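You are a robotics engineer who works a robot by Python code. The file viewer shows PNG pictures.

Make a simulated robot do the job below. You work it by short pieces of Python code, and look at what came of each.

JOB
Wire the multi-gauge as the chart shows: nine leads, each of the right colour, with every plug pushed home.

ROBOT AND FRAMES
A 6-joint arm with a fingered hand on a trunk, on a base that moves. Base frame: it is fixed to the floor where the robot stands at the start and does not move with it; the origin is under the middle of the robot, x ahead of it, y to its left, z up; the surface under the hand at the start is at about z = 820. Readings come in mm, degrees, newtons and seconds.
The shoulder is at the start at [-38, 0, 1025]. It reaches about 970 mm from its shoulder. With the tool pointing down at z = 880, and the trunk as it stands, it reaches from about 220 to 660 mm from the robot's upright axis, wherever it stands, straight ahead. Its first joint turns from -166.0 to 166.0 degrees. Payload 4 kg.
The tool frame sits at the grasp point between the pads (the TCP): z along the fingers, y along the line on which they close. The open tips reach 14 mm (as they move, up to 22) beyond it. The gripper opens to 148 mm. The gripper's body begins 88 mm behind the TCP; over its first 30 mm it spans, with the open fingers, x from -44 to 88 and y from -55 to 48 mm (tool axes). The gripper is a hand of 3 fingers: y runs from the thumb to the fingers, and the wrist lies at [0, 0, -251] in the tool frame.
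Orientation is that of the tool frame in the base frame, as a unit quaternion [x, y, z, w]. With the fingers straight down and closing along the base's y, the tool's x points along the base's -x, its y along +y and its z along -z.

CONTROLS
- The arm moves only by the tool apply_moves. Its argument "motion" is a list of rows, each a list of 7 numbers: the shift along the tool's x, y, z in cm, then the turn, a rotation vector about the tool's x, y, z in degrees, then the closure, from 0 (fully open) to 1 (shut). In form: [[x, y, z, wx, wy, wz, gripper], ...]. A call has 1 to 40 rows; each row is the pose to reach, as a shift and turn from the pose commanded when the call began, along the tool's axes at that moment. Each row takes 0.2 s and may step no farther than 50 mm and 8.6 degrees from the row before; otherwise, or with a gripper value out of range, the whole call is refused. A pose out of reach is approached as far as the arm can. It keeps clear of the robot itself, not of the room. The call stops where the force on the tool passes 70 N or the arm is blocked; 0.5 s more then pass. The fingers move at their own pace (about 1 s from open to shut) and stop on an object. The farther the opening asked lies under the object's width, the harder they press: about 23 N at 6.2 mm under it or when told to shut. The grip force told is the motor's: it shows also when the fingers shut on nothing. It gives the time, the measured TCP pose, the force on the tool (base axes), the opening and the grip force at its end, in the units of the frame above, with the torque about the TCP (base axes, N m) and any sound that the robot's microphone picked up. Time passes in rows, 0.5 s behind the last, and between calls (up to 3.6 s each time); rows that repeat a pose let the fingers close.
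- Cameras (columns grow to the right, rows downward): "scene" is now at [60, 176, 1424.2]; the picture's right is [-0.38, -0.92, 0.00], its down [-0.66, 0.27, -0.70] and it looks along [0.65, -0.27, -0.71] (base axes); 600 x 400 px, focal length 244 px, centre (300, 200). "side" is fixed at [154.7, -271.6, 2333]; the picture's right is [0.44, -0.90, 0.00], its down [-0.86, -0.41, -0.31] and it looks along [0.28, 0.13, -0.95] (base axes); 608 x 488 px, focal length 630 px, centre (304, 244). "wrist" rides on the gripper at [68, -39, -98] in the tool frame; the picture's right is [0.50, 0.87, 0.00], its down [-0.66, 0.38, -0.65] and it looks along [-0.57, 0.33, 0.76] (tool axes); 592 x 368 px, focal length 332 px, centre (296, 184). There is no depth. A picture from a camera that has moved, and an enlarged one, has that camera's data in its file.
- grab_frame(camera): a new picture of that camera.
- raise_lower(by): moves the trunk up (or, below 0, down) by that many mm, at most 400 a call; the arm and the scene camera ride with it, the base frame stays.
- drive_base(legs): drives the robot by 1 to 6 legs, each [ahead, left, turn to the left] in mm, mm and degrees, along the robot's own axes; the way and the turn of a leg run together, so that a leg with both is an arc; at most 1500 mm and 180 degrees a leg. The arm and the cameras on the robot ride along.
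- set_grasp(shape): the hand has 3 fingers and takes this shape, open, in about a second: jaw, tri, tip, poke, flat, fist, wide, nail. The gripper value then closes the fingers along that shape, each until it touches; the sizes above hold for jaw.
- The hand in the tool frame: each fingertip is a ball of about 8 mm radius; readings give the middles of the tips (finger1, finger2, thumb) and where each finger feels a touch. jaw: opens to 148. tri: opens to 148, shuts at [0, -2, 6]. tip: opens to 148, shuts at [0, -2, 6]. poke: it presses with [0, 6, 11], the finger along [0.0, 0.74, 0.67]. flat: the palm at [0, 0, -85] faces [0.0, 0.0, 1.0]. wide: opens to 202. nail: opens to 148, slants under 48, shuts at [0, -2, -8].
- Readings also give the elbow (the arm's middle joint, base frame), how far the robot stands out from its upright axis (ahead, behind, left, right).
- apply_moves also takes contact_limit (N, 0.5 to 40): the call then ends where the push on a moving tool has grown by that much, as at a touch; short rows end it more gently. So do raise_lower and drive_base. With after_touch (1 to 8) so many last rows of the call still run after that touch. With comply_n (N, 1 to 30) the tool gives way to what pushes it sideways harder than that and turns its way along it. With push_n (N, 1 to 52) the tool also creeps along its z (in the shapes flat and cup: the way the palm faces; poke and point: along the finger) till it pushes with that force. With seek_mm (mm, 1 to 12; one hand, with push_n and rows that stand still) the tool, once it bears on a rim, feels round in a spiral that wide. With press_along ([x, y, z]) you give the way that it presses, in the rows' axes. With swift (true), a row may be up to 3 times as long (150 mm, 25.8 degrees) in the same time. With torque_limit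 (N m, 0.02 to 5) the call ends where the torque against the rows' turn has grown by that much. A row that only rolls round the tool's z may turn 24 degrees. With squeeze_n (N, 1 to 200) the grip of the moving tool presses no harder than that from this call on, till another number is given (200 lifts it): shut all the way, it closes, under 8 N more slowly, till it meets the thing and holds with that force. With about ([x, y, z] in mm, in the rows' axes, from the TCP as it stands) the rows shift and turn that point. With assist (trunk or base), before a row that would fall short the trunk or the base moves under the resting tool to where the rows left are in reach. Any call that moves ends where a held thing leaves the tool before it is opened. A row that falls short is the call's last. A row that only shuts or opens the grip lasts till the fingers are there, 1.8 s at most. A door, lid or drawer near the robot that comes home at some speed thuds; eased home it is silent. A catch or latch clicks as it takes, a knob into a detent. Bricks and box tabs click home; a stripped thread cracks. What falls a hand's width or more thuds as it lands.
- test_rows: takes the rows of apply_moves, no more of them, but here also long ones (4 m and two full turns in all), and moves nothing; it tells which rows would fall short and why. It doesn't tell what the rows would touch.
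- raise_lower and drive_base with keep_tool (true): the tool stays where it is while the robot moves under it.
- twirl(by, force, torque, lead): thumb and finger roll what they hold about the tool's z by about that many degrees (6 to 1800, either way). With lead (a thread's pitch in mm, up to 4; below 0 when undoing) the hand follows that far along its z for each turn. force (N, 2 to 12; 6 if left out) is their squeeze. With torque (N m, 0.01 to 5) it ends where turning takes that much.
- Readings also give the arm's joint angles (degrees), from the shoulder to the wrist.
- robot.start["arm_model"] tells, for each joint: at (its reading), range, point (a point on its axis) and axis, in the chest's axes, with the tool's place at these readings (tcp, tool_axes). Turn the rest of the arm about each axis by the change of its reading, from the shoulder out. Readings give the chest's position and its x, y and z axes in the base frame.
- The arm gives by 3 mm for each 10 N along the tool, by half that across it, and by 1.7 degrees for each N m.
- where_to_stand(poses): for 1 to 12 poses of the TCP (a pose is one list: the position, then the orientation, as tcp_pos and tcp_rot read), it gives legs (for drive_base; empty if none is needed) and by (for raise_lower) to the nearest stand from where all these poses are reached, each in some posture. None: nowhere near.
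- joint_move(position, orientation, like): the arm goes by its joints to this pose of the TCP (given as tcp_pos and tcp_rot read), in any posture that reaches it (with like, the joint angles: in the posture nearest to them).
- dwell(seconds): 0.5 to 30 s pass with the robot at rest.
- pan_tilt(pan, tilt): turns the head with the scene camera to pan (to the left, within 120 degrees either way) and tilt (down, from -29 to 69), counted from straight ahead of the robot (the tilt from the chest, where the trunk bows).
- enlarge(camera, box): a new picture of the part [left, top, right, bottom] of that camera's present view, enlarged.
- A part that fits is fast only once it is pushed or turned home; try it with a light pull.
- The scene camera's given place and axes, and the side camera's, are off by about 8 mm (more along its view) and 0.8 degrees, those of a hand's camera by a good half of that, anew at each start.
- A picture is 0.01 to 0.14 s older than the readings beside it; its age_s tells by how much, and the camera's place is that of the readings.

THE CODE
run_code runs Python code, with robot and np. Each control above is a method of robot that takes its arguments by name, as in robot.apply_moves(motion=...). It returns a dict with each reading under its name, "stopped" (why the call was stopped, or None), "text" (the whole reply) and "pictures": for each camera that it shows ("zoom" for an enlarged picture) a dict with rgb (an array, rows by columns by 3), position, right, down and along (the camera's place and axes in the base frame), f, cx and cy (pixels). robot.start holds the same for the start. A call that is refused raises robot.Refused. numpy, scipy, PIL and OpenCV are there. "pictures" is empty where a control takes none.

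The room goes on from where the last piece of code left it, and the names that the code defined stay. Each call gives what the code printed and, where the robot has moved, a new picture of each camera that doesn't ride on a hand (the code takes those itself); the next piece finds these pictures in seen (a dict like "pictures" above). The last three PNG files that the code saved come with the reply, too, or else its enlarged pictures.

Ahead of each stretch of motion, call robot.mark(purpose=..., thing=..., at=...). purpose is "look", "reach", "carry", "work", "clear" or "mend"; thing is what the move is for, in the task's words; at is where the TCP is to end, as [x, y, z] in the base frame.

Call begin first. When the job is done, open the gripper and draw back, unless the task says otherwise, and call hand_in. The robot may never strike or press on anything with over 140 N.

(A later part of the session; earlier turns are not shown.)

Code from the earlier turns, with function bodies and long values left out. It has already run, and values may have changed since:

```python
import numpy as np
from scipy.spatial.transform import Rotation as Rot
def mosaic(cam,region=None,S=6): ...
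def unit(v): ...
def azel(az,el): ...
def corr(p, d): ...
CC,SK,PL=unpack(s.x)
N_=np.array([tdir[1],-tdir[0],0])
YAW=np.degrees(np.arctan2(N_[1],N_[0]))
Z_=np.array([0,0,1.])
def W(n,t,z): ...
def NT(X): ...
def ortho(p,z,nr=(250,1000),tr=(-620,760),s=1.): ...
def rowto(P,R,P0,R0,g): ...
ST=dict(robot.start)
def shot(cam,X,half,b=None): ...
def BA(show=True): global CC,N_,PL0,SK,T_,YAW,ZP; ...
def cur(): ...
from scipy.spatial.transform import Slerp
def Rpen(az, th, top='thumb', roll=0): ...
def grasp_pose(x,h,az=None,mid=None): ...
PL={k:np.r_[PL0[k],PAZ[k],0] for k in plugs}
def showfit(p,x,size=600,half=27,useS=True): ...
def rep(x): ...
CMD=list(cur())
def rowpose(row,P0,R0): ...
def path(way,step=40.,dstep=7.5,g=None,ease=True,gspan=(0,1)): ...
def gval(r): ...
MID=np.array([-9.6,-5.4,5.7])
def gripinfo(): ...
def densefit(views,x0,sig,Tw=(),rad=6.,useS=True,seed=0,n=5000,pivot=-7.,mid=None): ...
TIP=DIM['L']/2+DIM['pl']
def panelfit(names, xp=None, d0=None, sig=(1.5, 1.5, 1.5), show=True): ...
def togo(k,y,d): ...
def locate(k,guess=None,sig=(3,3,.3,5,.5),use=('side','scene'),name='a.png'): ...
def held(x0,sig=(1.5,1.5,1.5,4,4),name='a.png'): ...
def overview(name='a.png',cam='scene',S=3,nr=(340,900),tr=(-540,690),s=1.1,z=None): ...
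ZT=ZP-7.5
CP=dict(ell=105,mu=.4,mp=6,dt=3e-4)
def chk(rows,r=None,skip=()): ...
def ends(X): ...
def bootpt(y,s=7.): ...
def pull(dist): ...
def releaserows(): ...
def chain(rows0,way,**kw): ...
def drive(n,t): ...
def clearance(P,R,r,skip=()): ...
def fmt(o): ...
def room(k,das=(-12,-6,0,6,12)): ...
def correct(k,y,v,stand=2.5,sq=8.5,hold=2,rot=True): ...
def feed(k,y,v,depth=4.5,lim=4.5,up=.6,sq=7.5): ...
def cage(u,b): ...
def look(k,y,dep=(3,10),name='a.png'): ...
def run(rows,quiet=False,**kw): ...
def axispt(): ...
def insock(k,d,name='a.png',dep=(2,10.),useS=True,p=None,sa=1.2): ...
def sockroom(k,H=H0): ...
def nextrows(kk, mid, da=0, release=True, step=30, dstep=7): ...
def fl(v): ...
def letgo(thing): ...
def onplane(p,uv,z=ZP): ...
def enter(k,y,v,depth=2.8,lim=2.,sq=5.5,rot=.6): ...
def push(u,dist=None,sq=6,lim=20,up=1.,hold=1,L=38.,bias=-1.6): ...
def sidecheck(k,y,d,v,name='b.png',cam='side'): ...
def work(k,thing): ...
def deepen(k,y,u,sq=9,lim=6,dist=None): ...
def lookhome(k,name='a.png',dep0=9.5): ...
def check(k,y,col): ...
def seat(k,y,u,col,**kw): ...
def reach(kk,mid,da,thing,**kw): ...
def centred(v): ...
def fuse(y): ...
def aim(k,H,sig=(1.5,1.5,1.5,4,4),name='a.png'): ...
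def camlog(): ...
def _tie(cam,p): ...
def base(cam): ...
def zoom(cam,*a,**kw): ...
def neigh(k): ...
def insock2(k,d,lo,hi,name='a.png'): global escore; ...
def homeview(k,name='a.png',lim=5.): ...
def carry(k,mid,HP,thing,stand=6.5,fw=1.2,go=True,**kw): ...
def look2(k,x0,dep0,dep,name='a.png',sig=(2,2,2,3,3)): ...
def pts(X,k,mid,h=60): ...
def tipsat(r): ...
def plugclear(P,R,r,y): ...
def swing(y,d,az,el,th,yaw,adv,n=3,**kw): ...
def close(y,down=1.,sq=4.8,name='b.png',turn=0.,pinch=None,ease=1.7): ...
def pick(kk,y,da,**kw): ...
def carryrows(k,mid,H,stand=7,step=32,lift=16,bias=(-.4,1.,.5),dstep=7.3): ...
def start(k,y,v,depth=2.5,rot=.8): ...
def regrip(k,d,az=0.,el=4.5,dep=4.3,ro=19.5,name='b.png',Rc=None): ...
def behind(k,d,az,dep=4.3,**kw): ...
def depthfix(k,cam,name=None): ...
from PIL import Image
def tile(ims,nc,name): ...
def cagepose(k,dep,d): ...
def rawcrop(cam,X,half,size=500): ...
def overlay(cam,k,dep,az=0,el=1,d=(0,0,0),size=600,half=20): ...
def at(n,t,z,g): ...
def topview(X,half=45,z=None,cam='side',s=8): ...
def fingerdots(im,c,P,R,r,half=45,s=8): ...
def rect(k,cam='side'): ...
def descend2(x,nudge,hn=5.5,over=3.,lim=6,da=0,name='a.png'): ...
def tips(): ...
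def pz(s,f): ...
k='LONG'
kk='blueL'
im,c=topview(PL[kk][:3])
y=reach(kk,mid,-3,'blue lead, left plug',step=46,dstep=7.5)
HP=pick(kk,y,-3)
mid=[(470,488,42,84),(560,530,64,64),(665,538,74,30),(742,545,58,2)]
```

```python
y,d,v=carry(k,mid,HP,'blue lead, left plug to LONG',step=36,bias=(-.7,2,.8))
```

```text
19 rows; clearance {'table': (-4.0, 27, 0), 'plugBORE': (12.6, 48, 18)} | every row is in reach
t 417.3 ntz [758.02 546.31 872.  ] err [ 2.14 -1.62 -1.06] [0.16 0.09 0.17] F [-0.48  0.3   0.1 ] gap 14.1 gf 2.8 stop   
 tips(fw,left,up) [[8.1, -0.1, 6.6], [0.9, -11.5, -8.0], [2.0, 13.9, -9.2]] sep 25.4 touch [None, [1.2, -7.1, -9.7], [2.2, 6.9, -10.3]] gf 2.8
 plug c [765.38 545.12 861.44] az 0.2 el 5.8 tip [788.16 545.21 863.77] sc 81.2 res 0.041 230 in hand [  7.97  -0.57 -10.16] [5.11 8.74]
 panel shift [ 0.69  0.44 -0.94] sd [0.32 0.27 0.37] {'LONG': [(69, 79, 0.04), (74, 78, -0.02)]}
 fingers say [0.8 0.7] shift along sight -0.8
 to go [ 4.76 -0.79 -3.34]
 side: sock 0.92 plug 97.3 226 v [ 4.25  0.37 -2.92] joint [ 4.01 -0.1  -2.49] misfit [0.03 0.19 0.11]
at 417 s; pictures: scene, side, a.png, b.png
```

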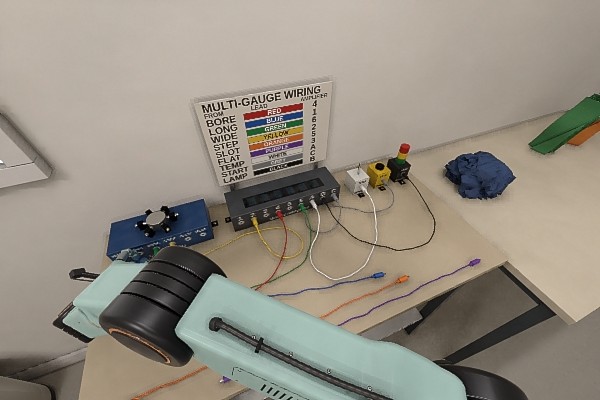

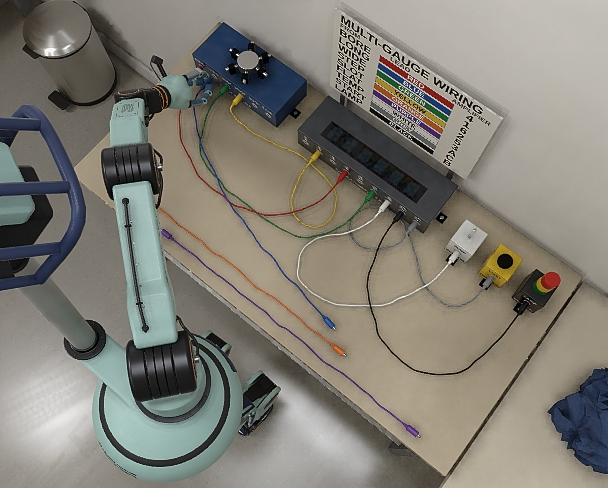

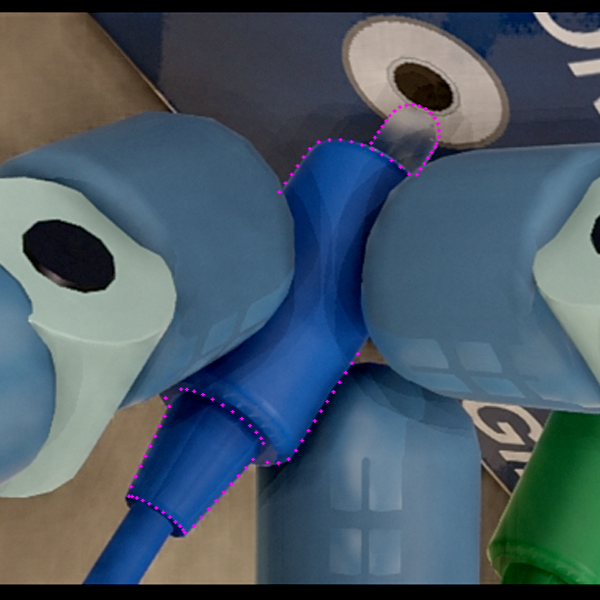

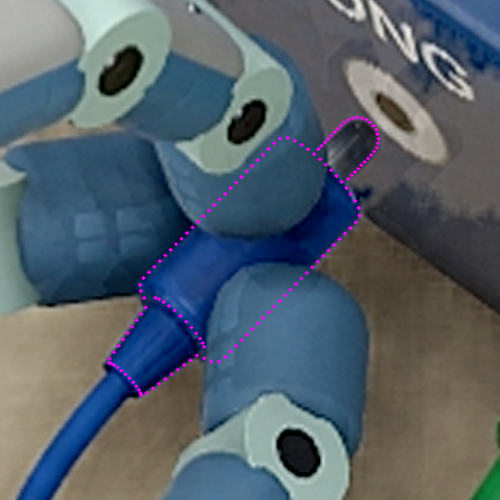

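```python
work(k,'blue plug into LONG')
v=np.array([4.15,-.2,-2.6])
y,u,d,v=start(k,y,v,depth=2.7)
```

```text
t 418.5 ntz [765.66 547.44 874.4 ] err [ 2.21 -0.4   1.54] [ 0.11  0.06 -0.02] F [-1.72  0.33  0.2 ] gap 14.1 gf 3.3 stop   
 tips(fw,left,up) [[8.9, 0.2, 7.0], [0.9, -12.2, -8.9], [2.0, 13.9, -9.2]] sep 26.0 touch [None, [0.4, -5.2, -10.7], [1.6, 7.2, -10.6]] gf 3.3
 plug c [771.54 546.87 861.92] az -1.9 el 1.8 tip [794.42 546.11 862.62] sc 81.6 res 0.062 223 in hand [  7.5    0.07 -11.59] [3.33 9.3 ]
 panel shift [2.39 1.21 0.05] sd [0.36 0.33 0.5 ] {'LONG': [(33, 58, 0.1), (52, 53, -0.02)]}
 to go [-0.16 -0.47 -0.63]
 in socket LONG: depth 0.1 az -3.3 el -0.3 (touch [-5.4 -3.4]) off [ 0.06 -0.08] score 57/98 in hand [  7.44   0.21 -11.49]
 depth 0.6 miss 0.01 along sight 0.9
t 420.2 ntz [772.06 547.25 873.5 ] err [ 1.44 -0.26  1.17] [ 0.11  0.06 -0.02] F [-0.84  0.53  0.4 ] gap 9.2 gf 0.1 stop   
 tips(fw,left,up) [[5.6, 1.0, 2.9], [1.0, -8.4, -5.4], [1.2, 9.4, -6.6]] sep 17.8 touch [] gf 0.1
 panel shift [ 1.18  1.5  -0.73] sd [0.49 0.49 0.79] {'LONG': [(12, 16, 0.05), (38, 39, -0.0)]}
 in socket LONG: depth 10.1 az -12.7 el 2.2 (touch [0. 2.]) off [0.1  0.03] score 10/31 in hand [  9.94   2.47 -11.5 ]
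 boot in hand [-10.09   5.15 -14.92]
at 421 s; pictures: scene, side, b.png, a.png
```

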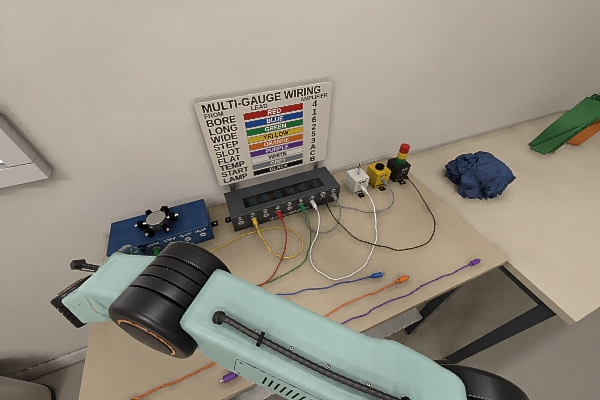

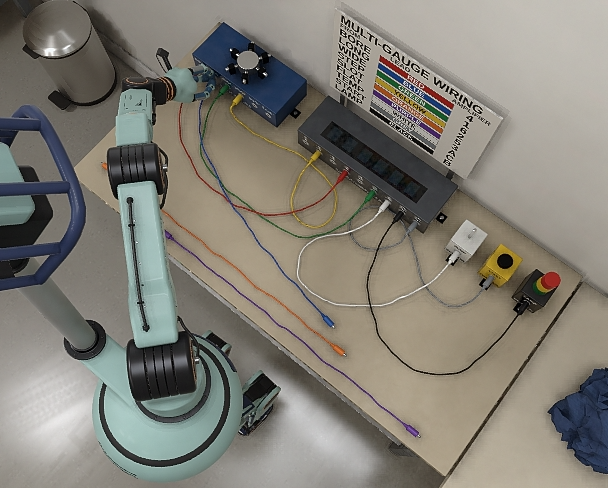

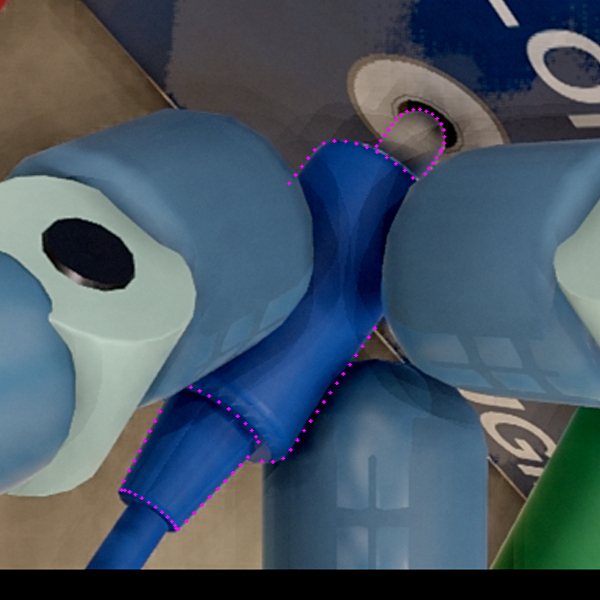

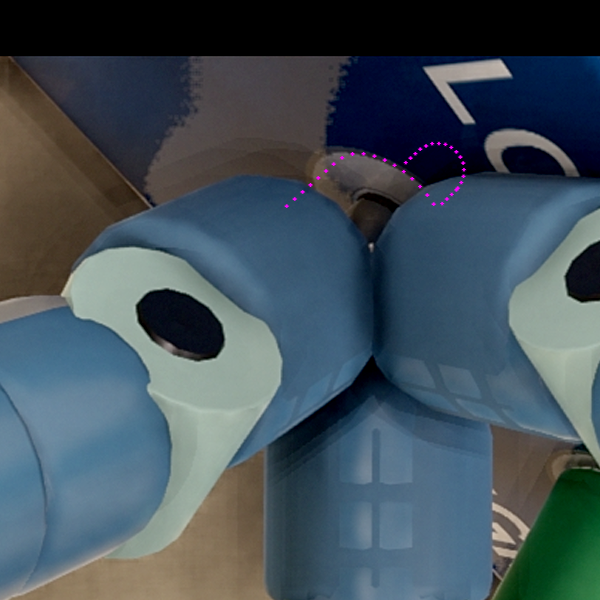

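```python
print(ST.get('heard'))
tile([rawcrop('side',SK[k]-N_*25-Z_*15,50,700),rawcrop('wrist',SK[k]-N_*15-Z_*12,45,700)],2,'a.png')
Image.fromarray(base('wrist')['rgb']).resize((1184,736)).save('b.png')
```

```text
snap
at 421 s; pictures: a.png, b.png
```

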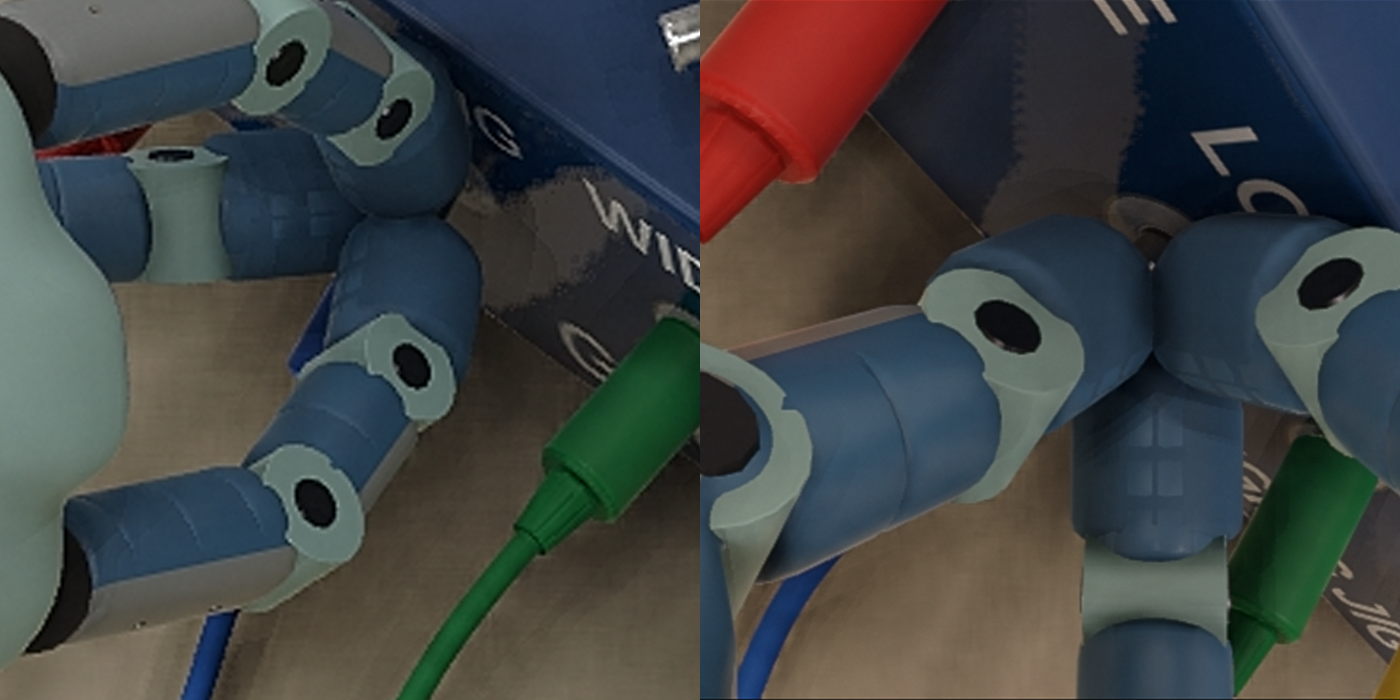

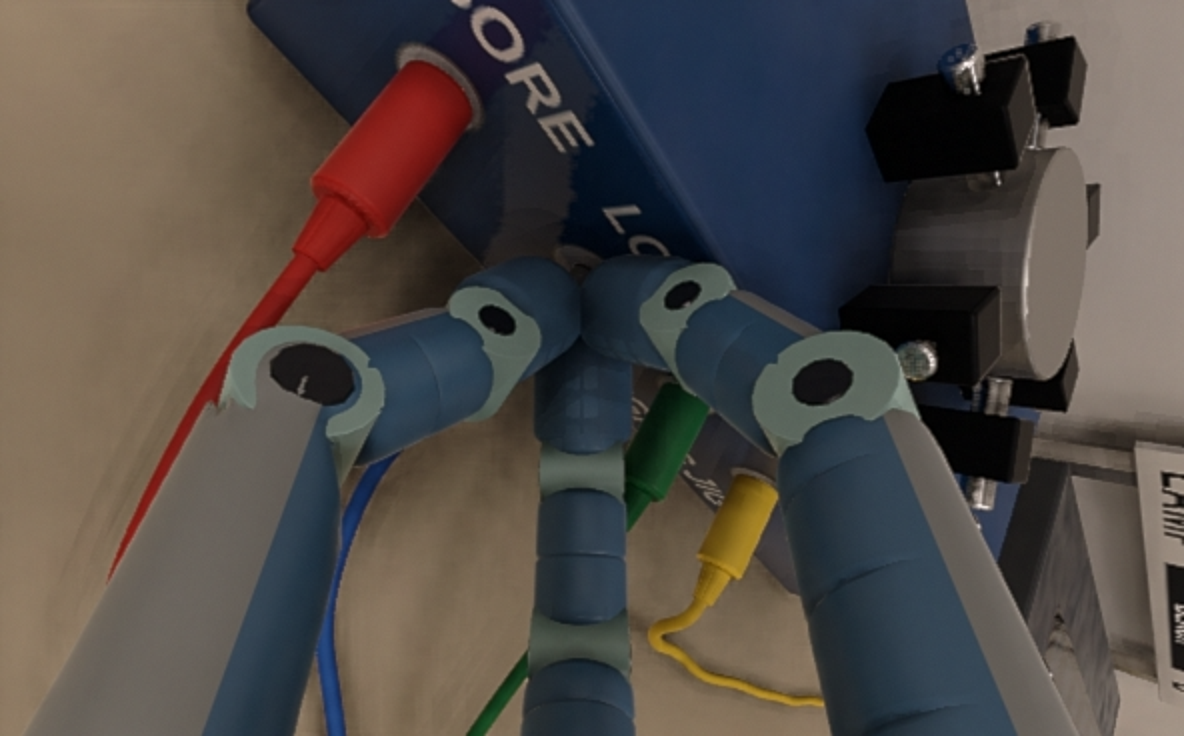

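```python
p=shot('side',W(740,540,ZP),75); i1=ortho(p,ZP,nr=(660,800),tr=(470,610),s=5)
pw_=corr(mosaic('wrist',S=3),CC['wrist']); i2=ortho(pw_,ZT+4,nr=(660,800),tr=(470,610),s=5)
tile([i1,i2],2,'a.png')
```

```text
at 421 s; pictures: a.png
```

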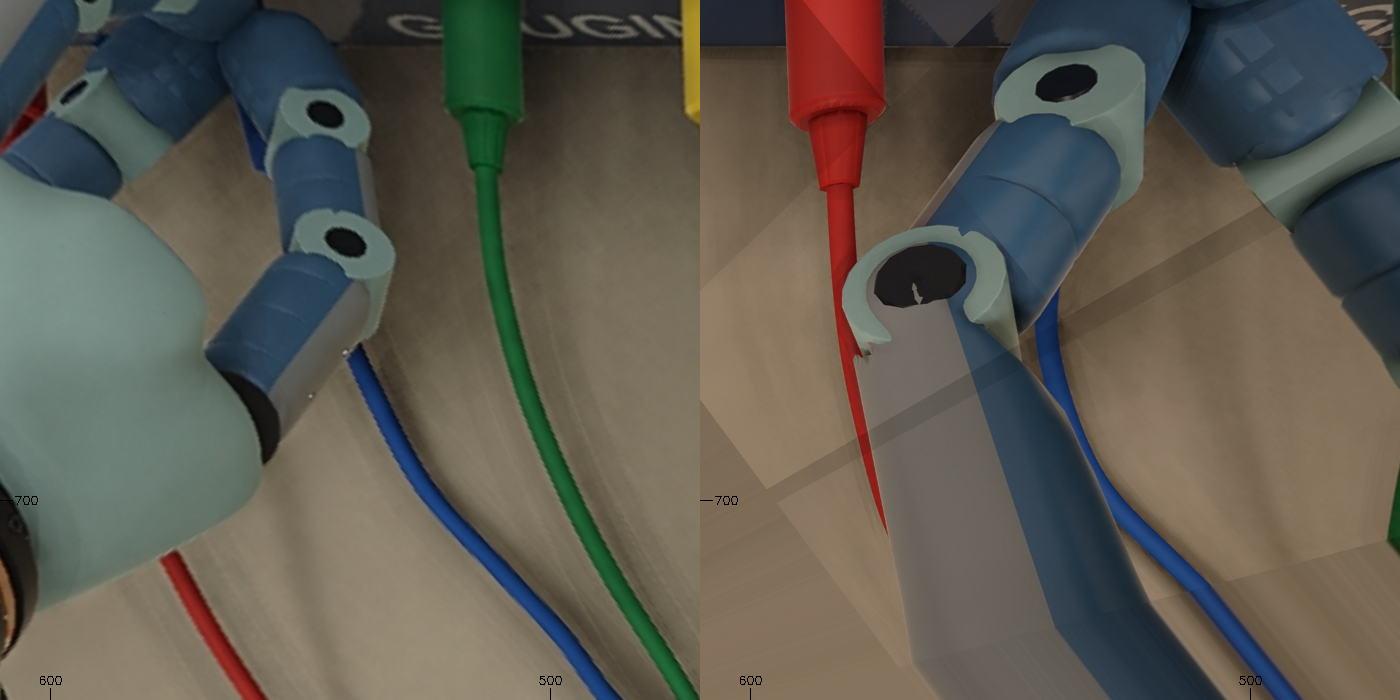

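```python
P,R=CMD
rows=[rowto(P+W(-4,0,3),R,P,R,1.),rowto(P+W(-12,0,5),R,P,R,gval(15)),rowto(P+W(-22,0,4),R,P,R,gval(20)),rowto(P+W(-30,-1,0),R,P,R,gval(21.5))]
robot.mark(purpose='mend',thing='blue plug hanging in the mouth of LONG',at=fl(rowpose(rows[-1],P,R)[0]))
r=run(rows)
tile([rawcrop('side',SK[k]-N_*22-Z_*12,35,700),rawcrop('wrist',SK[k]-N_*18-Z_*12,35,700)],2,'a.png')
```

```text
t 422.0 ntz [741.26 545.58 875.  ] err [ 0.64 -0.93  2.67] [ 0.14 -0.03  0.  ] F [ 0.47  0.62 -0.7 ] gap 27.5 gf 0.1 stop
at 422 s; pictures: scene, side, a.png
```

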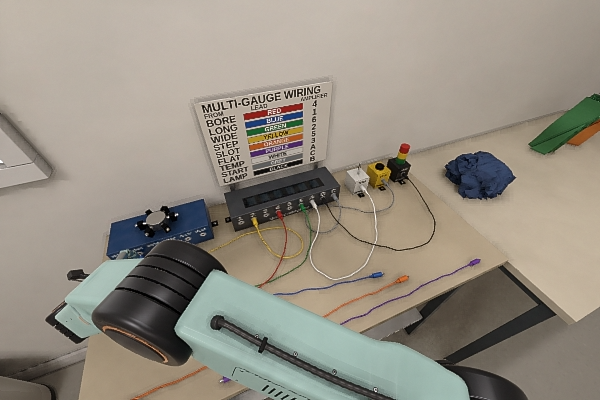

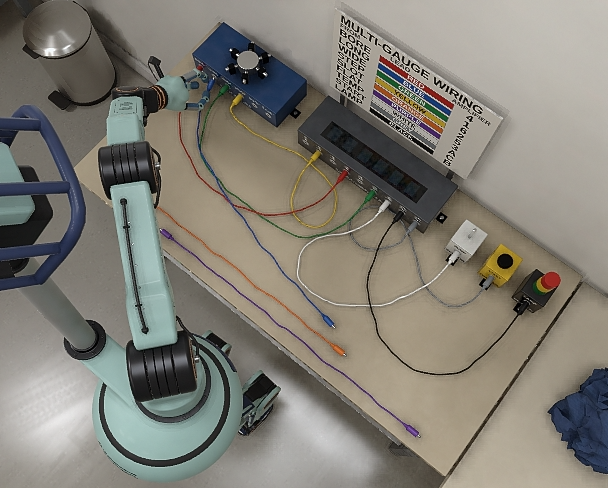

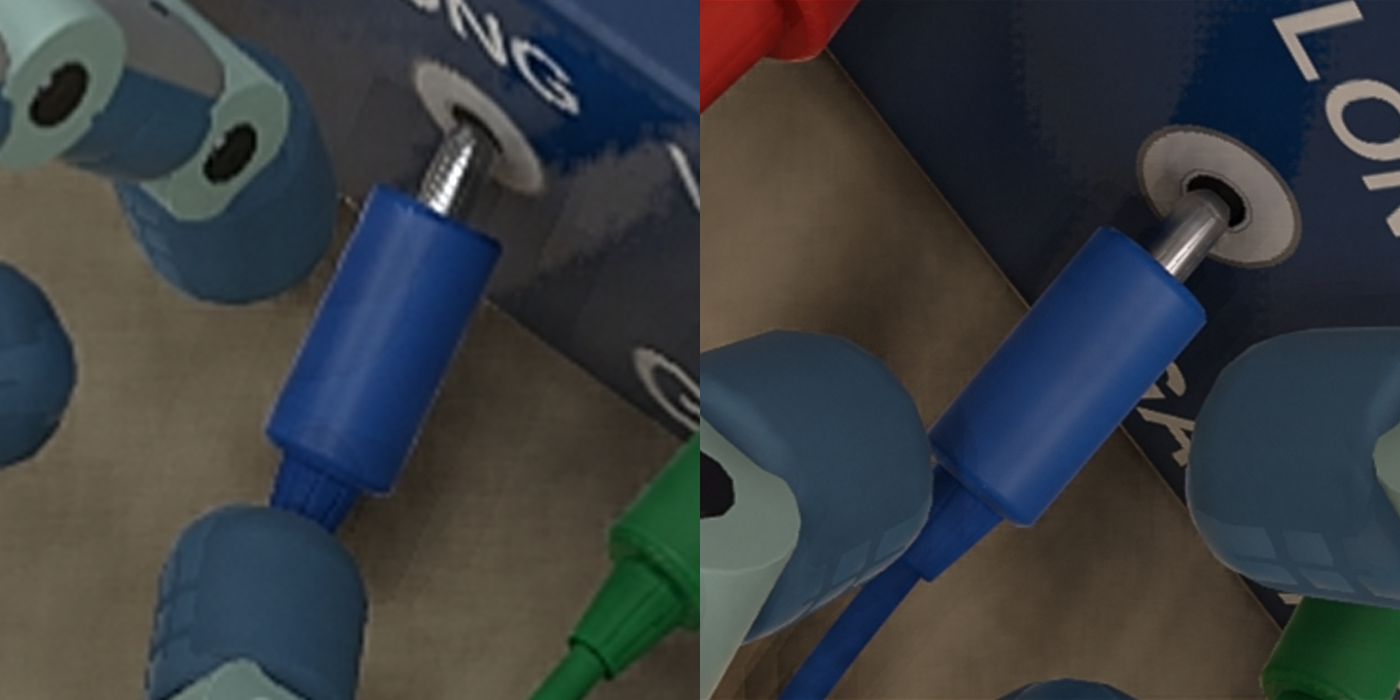

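```python
a=azel(YAW+3,30); x0=np.r_[SK[k]+N_*.8-a*TIP,YAW+3,30.]
yw=held(x0,(2,2,2,6,6),'a.png'); d=panelfit([k],yw); print(togo(k,yw,d))
p=shot('side',yw[:3],28); ys,sc,q=densefit([p],yw,(1,1,.6,5,5),pivot=22); print(rep(ys),sc); Image.fromarray(showfit(p,ys,600,27)).save('b.png')
print(NT(yw[:3]-azel(*yw[3:])*13.5), NT(yw[:3]-azel(*yw[3:])*23.6))
```

```text
plug c [771.84 542.45 852.22] az 8.8 el 25.8 tip [792.22 545.6  862.19] sc 135.4 res 0.05 353 in hand [ 33.44  -0.18 -18.59] [12.32 31.33]
 panel shift [ 0.03  0.99 -0.01] sd [0.35 0.26 0.38] {'LONG': [(39, 58, 0.08), (77, 79, -0.02)]}
 to go [-0.33 -0.18 -0.24]
[-0.33 -0.18 -0.24]
c [772.25 541.26 852.26] az 9.6 el 25.3 tip [792.67 544.69 862.03] 131.0
[759.83 540.59 846.34] [750.85 539.2  841.94]
at 422 s; pictures: a.png, b.png
```

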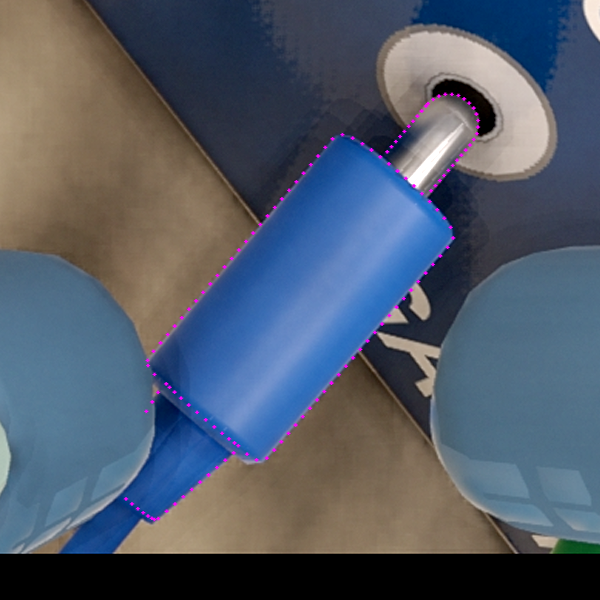

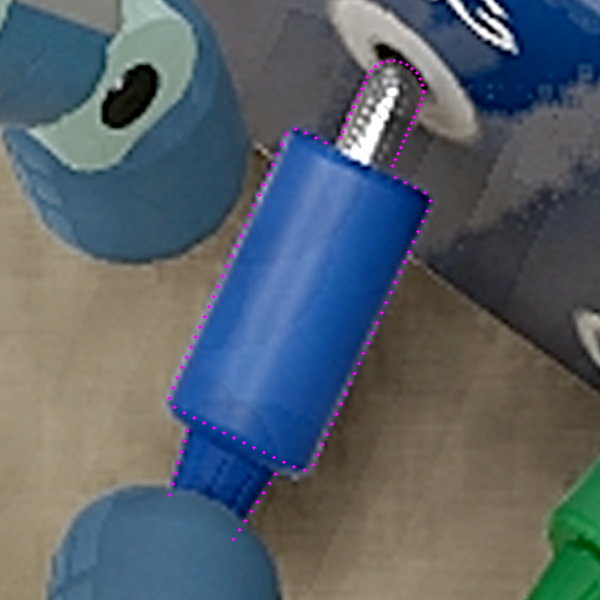

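```python
y=yw.copy(); a=azel(*y[3:]); e1=unit(np.cross(Z_,a)); e2=np.cross(a,e1)
Rg=Rpen(YAW+0,70.,'f1')
def lowmid_r(r): return np.array([(-np.cos(np.radians(30))*r)/2,(r*.5-r)/2,6.])
Mw=y[:3]-a*8.5-e2*4.2; Pg=Mw-Rg@lowmid_r(16.3); print(NT(Pg)); err=cur()[0]-CMD[0]; Pg=Pg-W(1,-.7,1.)
way=[(Pg+W(-17,1,9),Rpen(YAW-1,65.,'f1')),(Pg+W(-8,0,1),Rg),(Pg,Rg)]
rows=path(way,step=9,dstep=4,g=gval(21.5))
for r_ in rows: print(NT(rowpose(r_,*CMD)[0]),round(8+74.1*(1-r_[6]),1), fmt(clearance(*rowpose(r_,*CMD),8+74.1*(1-r_[6]))))
chk(rows)
for rr in(21.5,16.3):
  for ang in(30,150,-90):
    X=Pg+W(1,-.7,1.)+Rg@(azel(ang,0)*rr+[0,0,6])-y[:3]; print(rr,ang,np.round([X@a,X@e1,X@e2,np.hypot(X@e1,X@e2)],1))
```

```text
[763.24 541.56 854.45]
[740.72 546.3  871.93] 21.5 {'table': (29.1, 21)}
[741.19 545.75 870.59] 21.5 {'table': (27.5, 21)}
[742.46 544.78 867.67] 21.5 {'table': (24.3, 21)}
[744.36 543.69 863.99] 21.5 {'table': (20.2, 27)}
[748.22 542.69 858.7 ] 21.5 {'table': (13.7, 27)}
[755.37 542.21 854.2 ] 21.5 {'jig': (14.7, 0), 'table': (8.3, 27)}
[760.51 542.21 853.5 ] 21.5 {'jig': (9.6, 0), 'plugWIDE': (14.3, 23), 'table': (7.6, 27)}
[762.24 542.26 853.45] 21.5 {'jig': (7.9, 0), 'plugWIDE': (13.7, 24), 'table': (7.6, 27)}
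8 rows; clearance {'table': (7.6, 27, 6), 'jig': (7.9, 0, 7), 'plugWIDE': (13.7, 24, 7)} | every row is in reach
21.5 30 [12.7 -1.6 16.5 16.6]
21.5 150 [-12.9 -18.3  -4.8  18.9]
21.5 -90 [-7.8 18.5 -7.3 19.9]
16.3 30 [ 8.9 -1.3 12.9 12.9]
16.3 150 [-10.4 -14.   -3.3  14.3]
16.3 -90 [-6.6 14.  -5.1 14.9]
at 422 s; pictures: scene, side
```

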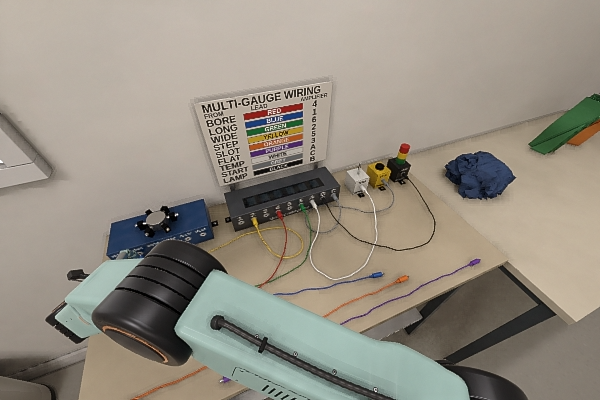

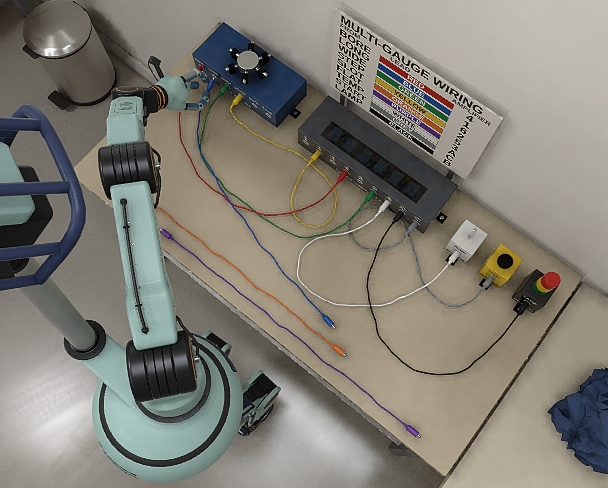

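```python
Rg=Rpen(YAW+3,70.,'f1'); Mw=y[:3]-a*8.5-e2*3.; Pg0=Mw-Rg@lowmid_r(16.3); Pg=Pg0-W(1,-.7,.8)
way=[(Pg+W(-17,1,9),Rpen(YAW,65.,'f1')),(Pg+W(-8,0,1),Rg),(Pg,Rg)]
rows=path(way,step=9,dstep=4,g=gval(21.5)); chk(rows)
robot.mark(purpose='mend',thing='blue plug hanging in the mouth of LONG: grip it',at=fl(Pg))
r=run(rows)
def relplug(y):
    P,R=cur(); a=azel(*y[3:]); e1=unit(np.cross(Z_,a)); e2=np.cross(a,e1); F=np.stack([a,e1,e2],1)
    print(' tips rel plug (along,left,up)',[((P+R@np.array(t)-y[:3])@F).round(1).tolist() for t in ST['fingertips']],'touch',[None if t is None else ((P+R@np.array(t)-y[:3])@F).round(1).tolist() for t in ST.get('touch',[])],'gf',ST['gripper_force'])
y=held(y,(2,2,2,4,4),'a.png'); d=panelfit([k],y); v=togo(k,y,d); relplug(y)
p=shot('side',y[:3],28); ys,sc,q=densefit([p],y,(1,1,.6,5,5),pivot=22); print(rep(ys),sc); Image.fromarray(showfit(p,ys,600,27)).save('b.png')
```

```text
8 rows; clearance {'table': (8.9, 27, 6), 'plugWIDE': (12.1, 26, 7), 'jig': (8.4, 0, 7)} | every row is in reach
t 424.0 ntz [763.9  542.52 855.2 ] err [2.18 0.5  0.47] [-0.1  -0.03 -0.  ] F [-1.48 -0.24 -0.2 ] gap 28.1 gf 0.0 stop   
 plug c [771.83 543.22 851.25] az 10.0 el 26.8 tip [791.96 546.77 861.58] sc 146.0 res 0.053 343 in hand [ 7.14  0.29 -5.27] [ 6.18 16.61]
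 panel shift [ 0.75  1.71 -1.23] sd [0.76 0.36 0.48] {'LONG': [(36, 41, 0.07), (44, 47, -0.05)]}
 to go [ 0.64 -0.63 -0.86]
 tips rel plug (along,left,up) [[13.9, 0.0, 18.2], [-11.5, -18.3, -3.0], [-7.3, 18.4, -5.7]] touch [] gf 0.0
c [772.52 541.77 851.24] az 9.0 el 26.4 tip [792.78 544.99 861.42] 114.5
at 424 s; pictures: scene, side, a.png, b.png
```

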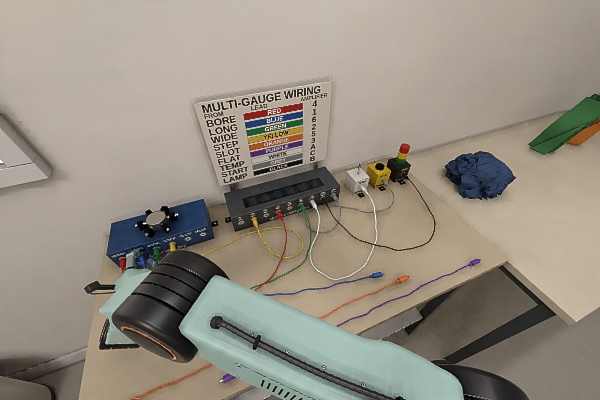

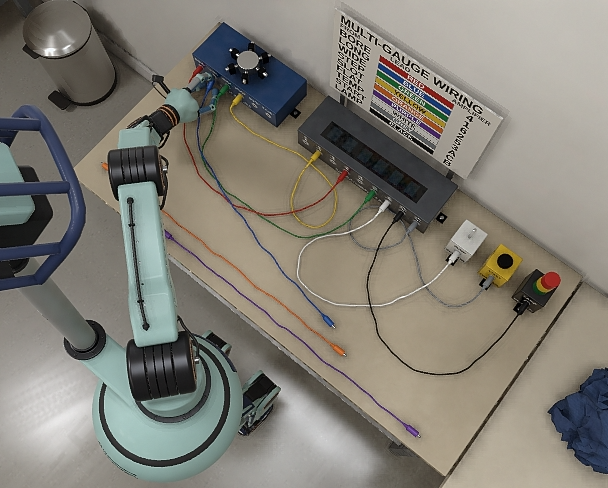

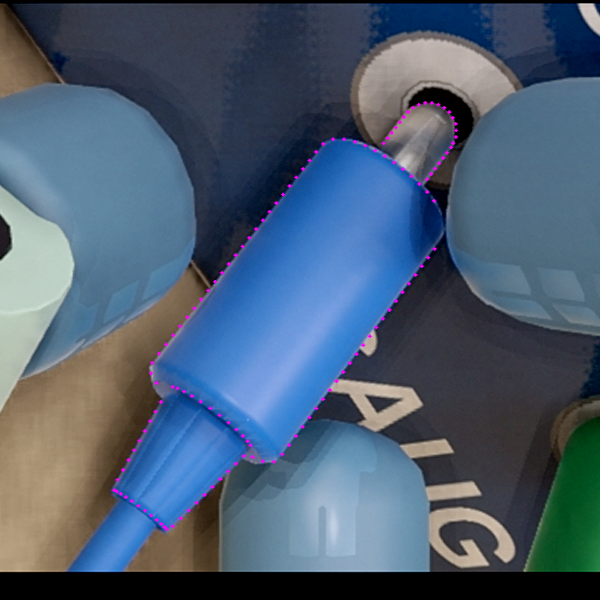

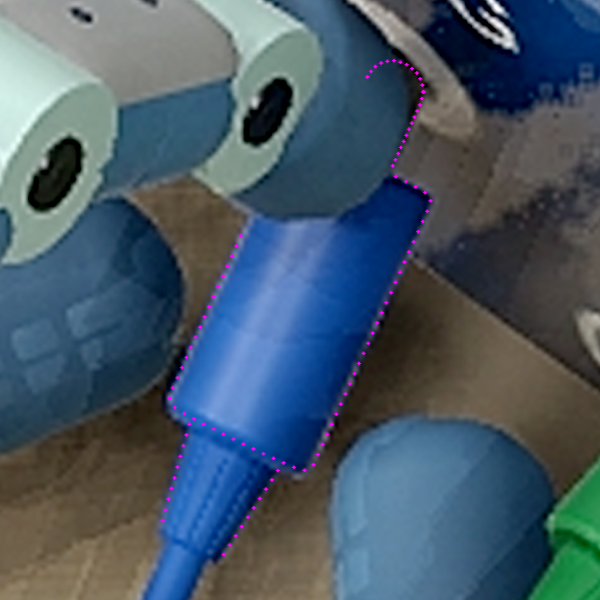

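```python
P,R=CMD; P1=P+W(.6,0,-1.2)
r=run([rowto(P1,R,P,R,gval(17.5)),rowto(P1,R,P,R,1.),rowto(P1,R,P,R,1.)],squeeze_n=6)
y=held(y,(2,2,2,5,7),'a.png'); d=panelfit([k],y,d0=d); v=togo(k,y,d); relplug(y)
p=shot('side',y[:3],28); ys,sc,q=densefit([p],y,(1,1,.6,5,5),pivot=22); print(rep(ys),sc); Image.fromarray(showfit(p,ys,600,27)).save('b.png')
```

```text
t 425.3 ntz [764.63 543.41 855.6 ] err [2.3  1.38 2.07] [-0.17 -0.02  0.09] F [-2.29  0.61  2.2 ] gap 15.0 gf 3.9 stop   
 plug c [771.88 544.   851.65] az 8.6 el 29.3 tip [791.63 546.98 862.84] sc 82.8 res 0.05 216 in hand [ 6.47  0.22 -5.16] [ 4.68 18.94]
 panel shift [1.19 1.81 0.22] sd [0.68 0.33 0.41] {'LONG': [(37, 39, 0.05), (46, 51, -0.02)]}
 to go [ 1.41 -0.74 -0.67]
 tips rel plug (along,left,up) [[9.3, 0.3, 12.4], [-7.8, -12.7, -0.4], [-5.2, 12.2, -2.9]] touch [[12.8, -2.2, 3.5], [-8.2, -7.1, -2.0], [-5.0, 6.4, -2.7]] gf 3.9
c [772.31 541.27 851.2 ] az 8.5 el 29.3 tip [792.05 544.21 862.42] 79.0
at 425 s; pictures: scene, side, a.png, b.png
```

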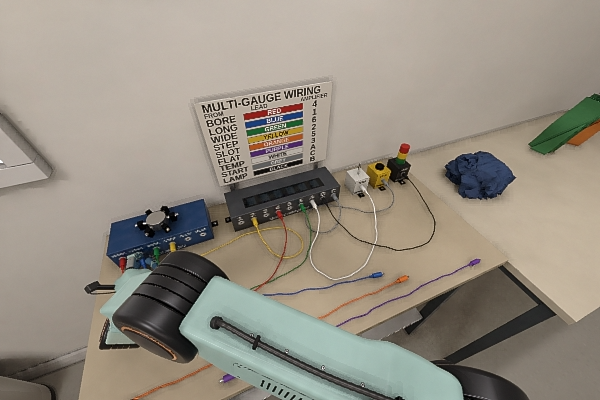

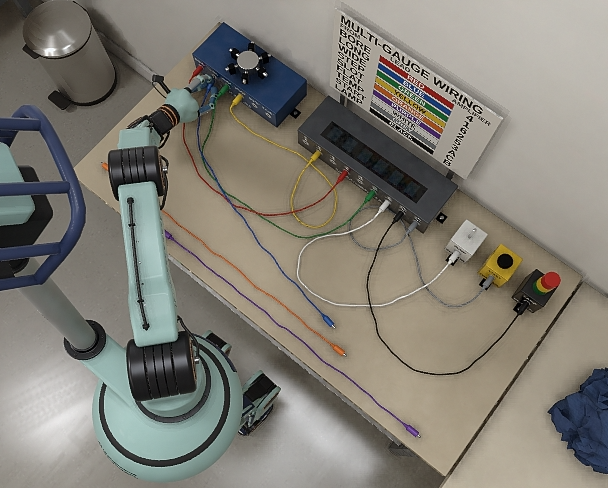

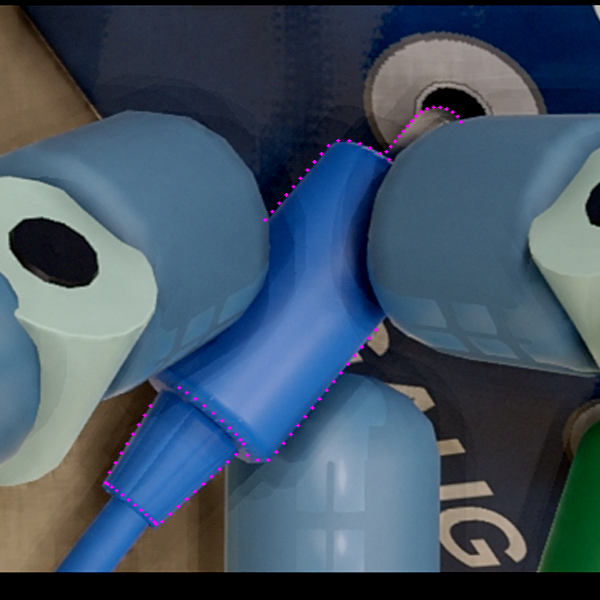

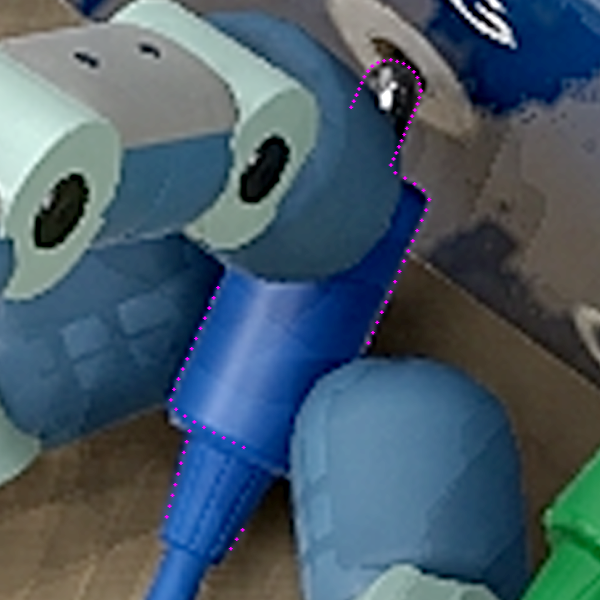

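```python
P,R=CMD; Pm,Rr=cur(); m=np.array(ST['fingertips'])[1:].mean(0); a=azel(*y[3:]); e1=unit(np.cross(Z_,a)); F0=np.stack([a,e1,np.cross(a,e1)],1)
cs=y[:3]+a*(TIP-2.6); rel=F0.T@(Pm+Rr@m-cs); print(rel)
sl=Slerp([0,1],Rot.from_matrix([R,Rpen(YAW-2,66.,'f1')])); rows=[]
for f in (.15,.38,.62,.85,1.):
    aa=azel(y[3]+(YAW+.5-y[3])*f,y[4]+(1.5-y[4])*f); e1=unit(np.cross(Z_,aa)); Fn=np.stack([aa,e1,np.cross(aa,e1)],1); Rn=sl(f).as_matrix()
    dQ=Fn@rel-F0@rel+W(1.6*f,.3*f,1.8*min(1,f*2))
    rows.append(rowto(P+R@m+dQ-Rn@m,Rn,P,R,1.))
for r_ in rows: print(NT(rowpose(r_,*CMD)[0]), fmt(clearance(*rowpose(r_,*CMD),15.5)))
robot.mark(purpose='work',thing='blue plug: level it in the mouth of LONG',at=fl(rowpose(rows[-1],P,R)[0]))
r=run(rows,squeeze_n=5.5,contact_limit=4)
y=held(np.r_[cs+N_*1.6-N_*(TIP-2.6),YAW+1,3.],(2,2,2,5,7),'a.png'); d=panelfit([k],y,d0=d); v=togo(k,y,d); print(centred(v)); relplug(y); gripinfo()
p=shot('side',y[:3],28); ys,sc,q=densefit([p],np.r_[y[:3]-W(*d),y[3:]],(1,1,.6,5,5),pivot=22); print(rep(ys),sc); Image.fromarray(showfit(p,ys,600,27)).save('b.png')
```

```text
[-26.8   -0.25  -1.67]
[761.6  542.45 855.77] {'jig': (10.2, 0), 'plugWIDE': (11.6, 27), 'table': (11.7, 27)}
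[760.74 543.2  859.33] {'jig': (10.8, 0), 'plugWIDE': (10.1, 27), 'table': (15.5, 27)}
[760.19 544.09 862.75] {'jig': (11.1, 0), 'plugWIDE': (9.4, 27), 'plugBORE': (13.6, 48), 'table': (19.2, 27)}
[760.02 545.02 865.71] {'jig': (11.0, 0), 'plugWIDE': (9.4, 27), 'plugBORE': (11.8, 48), 'table': (22.4, 27)}
[760.1  545.64 867.66] {'jig': (10.8, 0), 'plugWIDE': (9.6, 27), 'plugBORE': (10.6, 48), 'table': (24.5, 27)}
t 426.7 ntz [762.26 546.15 869.5 ] err [2.16 0.51 1.84] [0.21 0.18 0.15] F [-0.65  0.16 -1.4 ] gap 13.4 gf 3.4 stop   
 plug c [770.26 545.02 861.21] az 4.9 el 1.5 tip [793.07 546.96 861.8 ] sc 86.1 res 0.04 207 in hand [ 7.15 -0.9  -9.06] [ 6.71 -4.31]
 panel shift [ 0.69  2.11 -0.59] sd [0.56 0.35 0.48] {'LONG': [(45, 55, 0.08), (49, 54, -0.04)]}
 to go [-0.52 -0.42 -0.44]
(np.float64(1.0683683043946197), 0.035419508702082686, 0.8156511434342192)
 tips rel plug (along,left,up) [[-0.1, 1.5, 14.7], [-7.0, -11.9, 0.9], [-4.2, 13.6, -0.8]] touch [None, [-7.3, -5.7, -1.2], [-4.9, 7.9, -0.0]] gf 3.4
 tips(fw,left,up) [[8.0, 0.6, 5.6], [1.7, -13.5, -7.7], [1.4, 12.1, -9.4]] sep 25.6 touch [None, [0.5, -7.4, -9.8], [1.4, 6.4, -8.6]] gf 3.4
c [770.15 543.61 861.59] az 3.2 el 2.2 tip [793.   544.9  862.47] 84.0
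at 427 s; pictures: scene, side, a.png, b.png
```

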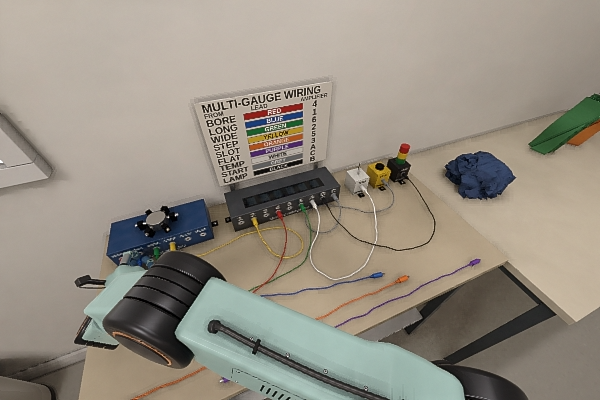

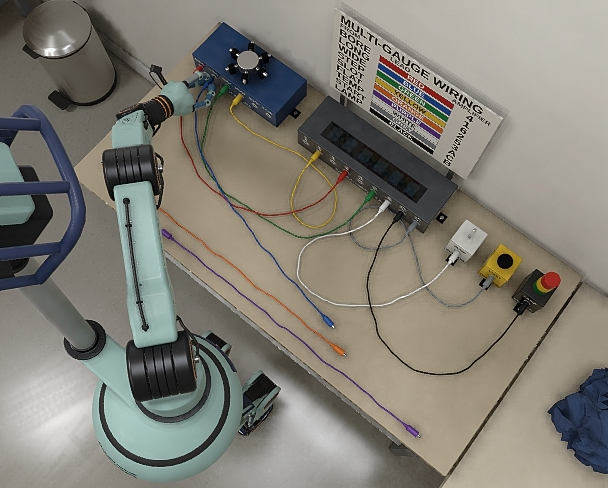

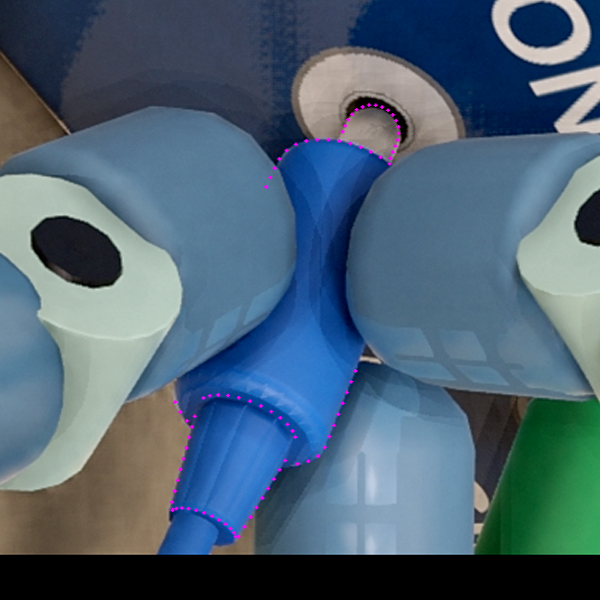

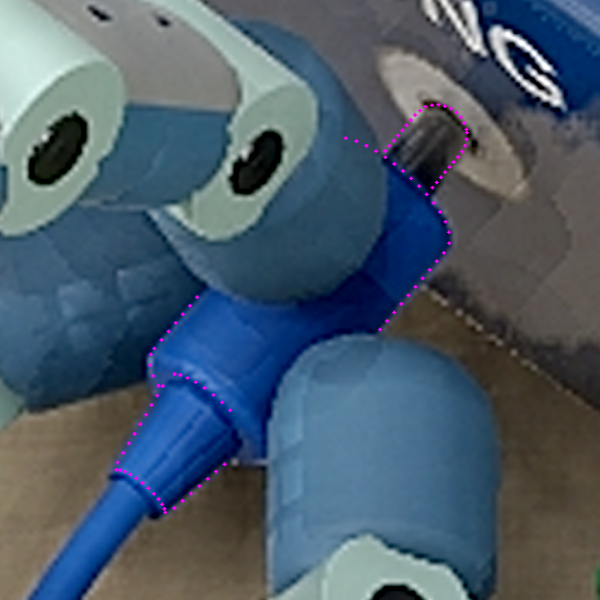

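```python
def feed(k,y,u,dist,sq=5.5,lim=3.,dz=None):
    P,R=CMD; dt=np.clip(np.radians(u[1])*20,-1.4,1.4); dz=np.clip(np.radians(u[2]-3)*16,-1,1) if dz is None else dz
    rows=[rowto(P+W(s,dt*min(1,s/2.5),dz*min(1,s/2.5)),R,P,R,1.) for s in np.linspace(0,dist,int(np.ceil(dist/1.3))+1)[1:]]
    r=run(rows,squeeze_n=sq,contact_limit=lim); gripinfo()
    y=y.copy(); y[:3]+=N_*min(dist-1.5,4.4-u[0]); y,u,d=look(k,y,dep=(1,8))
    p=shot('side',y[:3],28)
    if p is not None:
        ys,sc,q=densefit([p],np.r_[SK[k]+N_*(u[0]-TIP),YAW,1.],(1,.5,.5,3,3),pivot=22); print(' side depth',round((ys[:3]+azel(*ys[3:])*TIP-SK[k])@N_,1),'az',round(ys[3]-YAW,1),'el',round(ys[4],1),sc); Image.fromarray(showfit(p,ys,600,27)).save('b.png')
    return y,u,d
y,u,d=feed(k,y,np.array([1.1,3.5,2.,0,0]),5.8)
```

```text
t 428.3 ntz [763.93 546.02 867.5 ] err [ 0.   -0.85  0.12] [0.28 0.17 0.05] F [-1.18 -0.68 -0.7 ] gap 11.8 gf 5.3 stop stopped in row 5: the force on the tool changed by as much as was aske  
 tips(fw,left,up) [[6.8, -0.8, 4.8], [1.7, -13.5, -7.7], [1.5, 11.1, -8.8]] sep 24.6 touch [[5.5, -0.9, -2.6], [1.6, -8.0, -7.7], [2.0, 5.1, -8.4]] gf 5.3
 panel shift [-0.13  0.95 -1.47] sd [0.77 0.47 0.65] {'LONG': [(0, 0, None), (45, 45, -0.01)]}
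 in socket LONG: depth 2.7 az 4.1 el 2.2 (touch [1.9 1.9]) off [-0.05 -0.08] score 57/95 in hand [ 6.93 -1.89 -8.61]
 boot in hand [-13.42  -4.05  -7.31]
 side depth 2.8 az 0.5 el 3.0 86.2
at 428 s; pictures: scene, side, a.png, b.png
```

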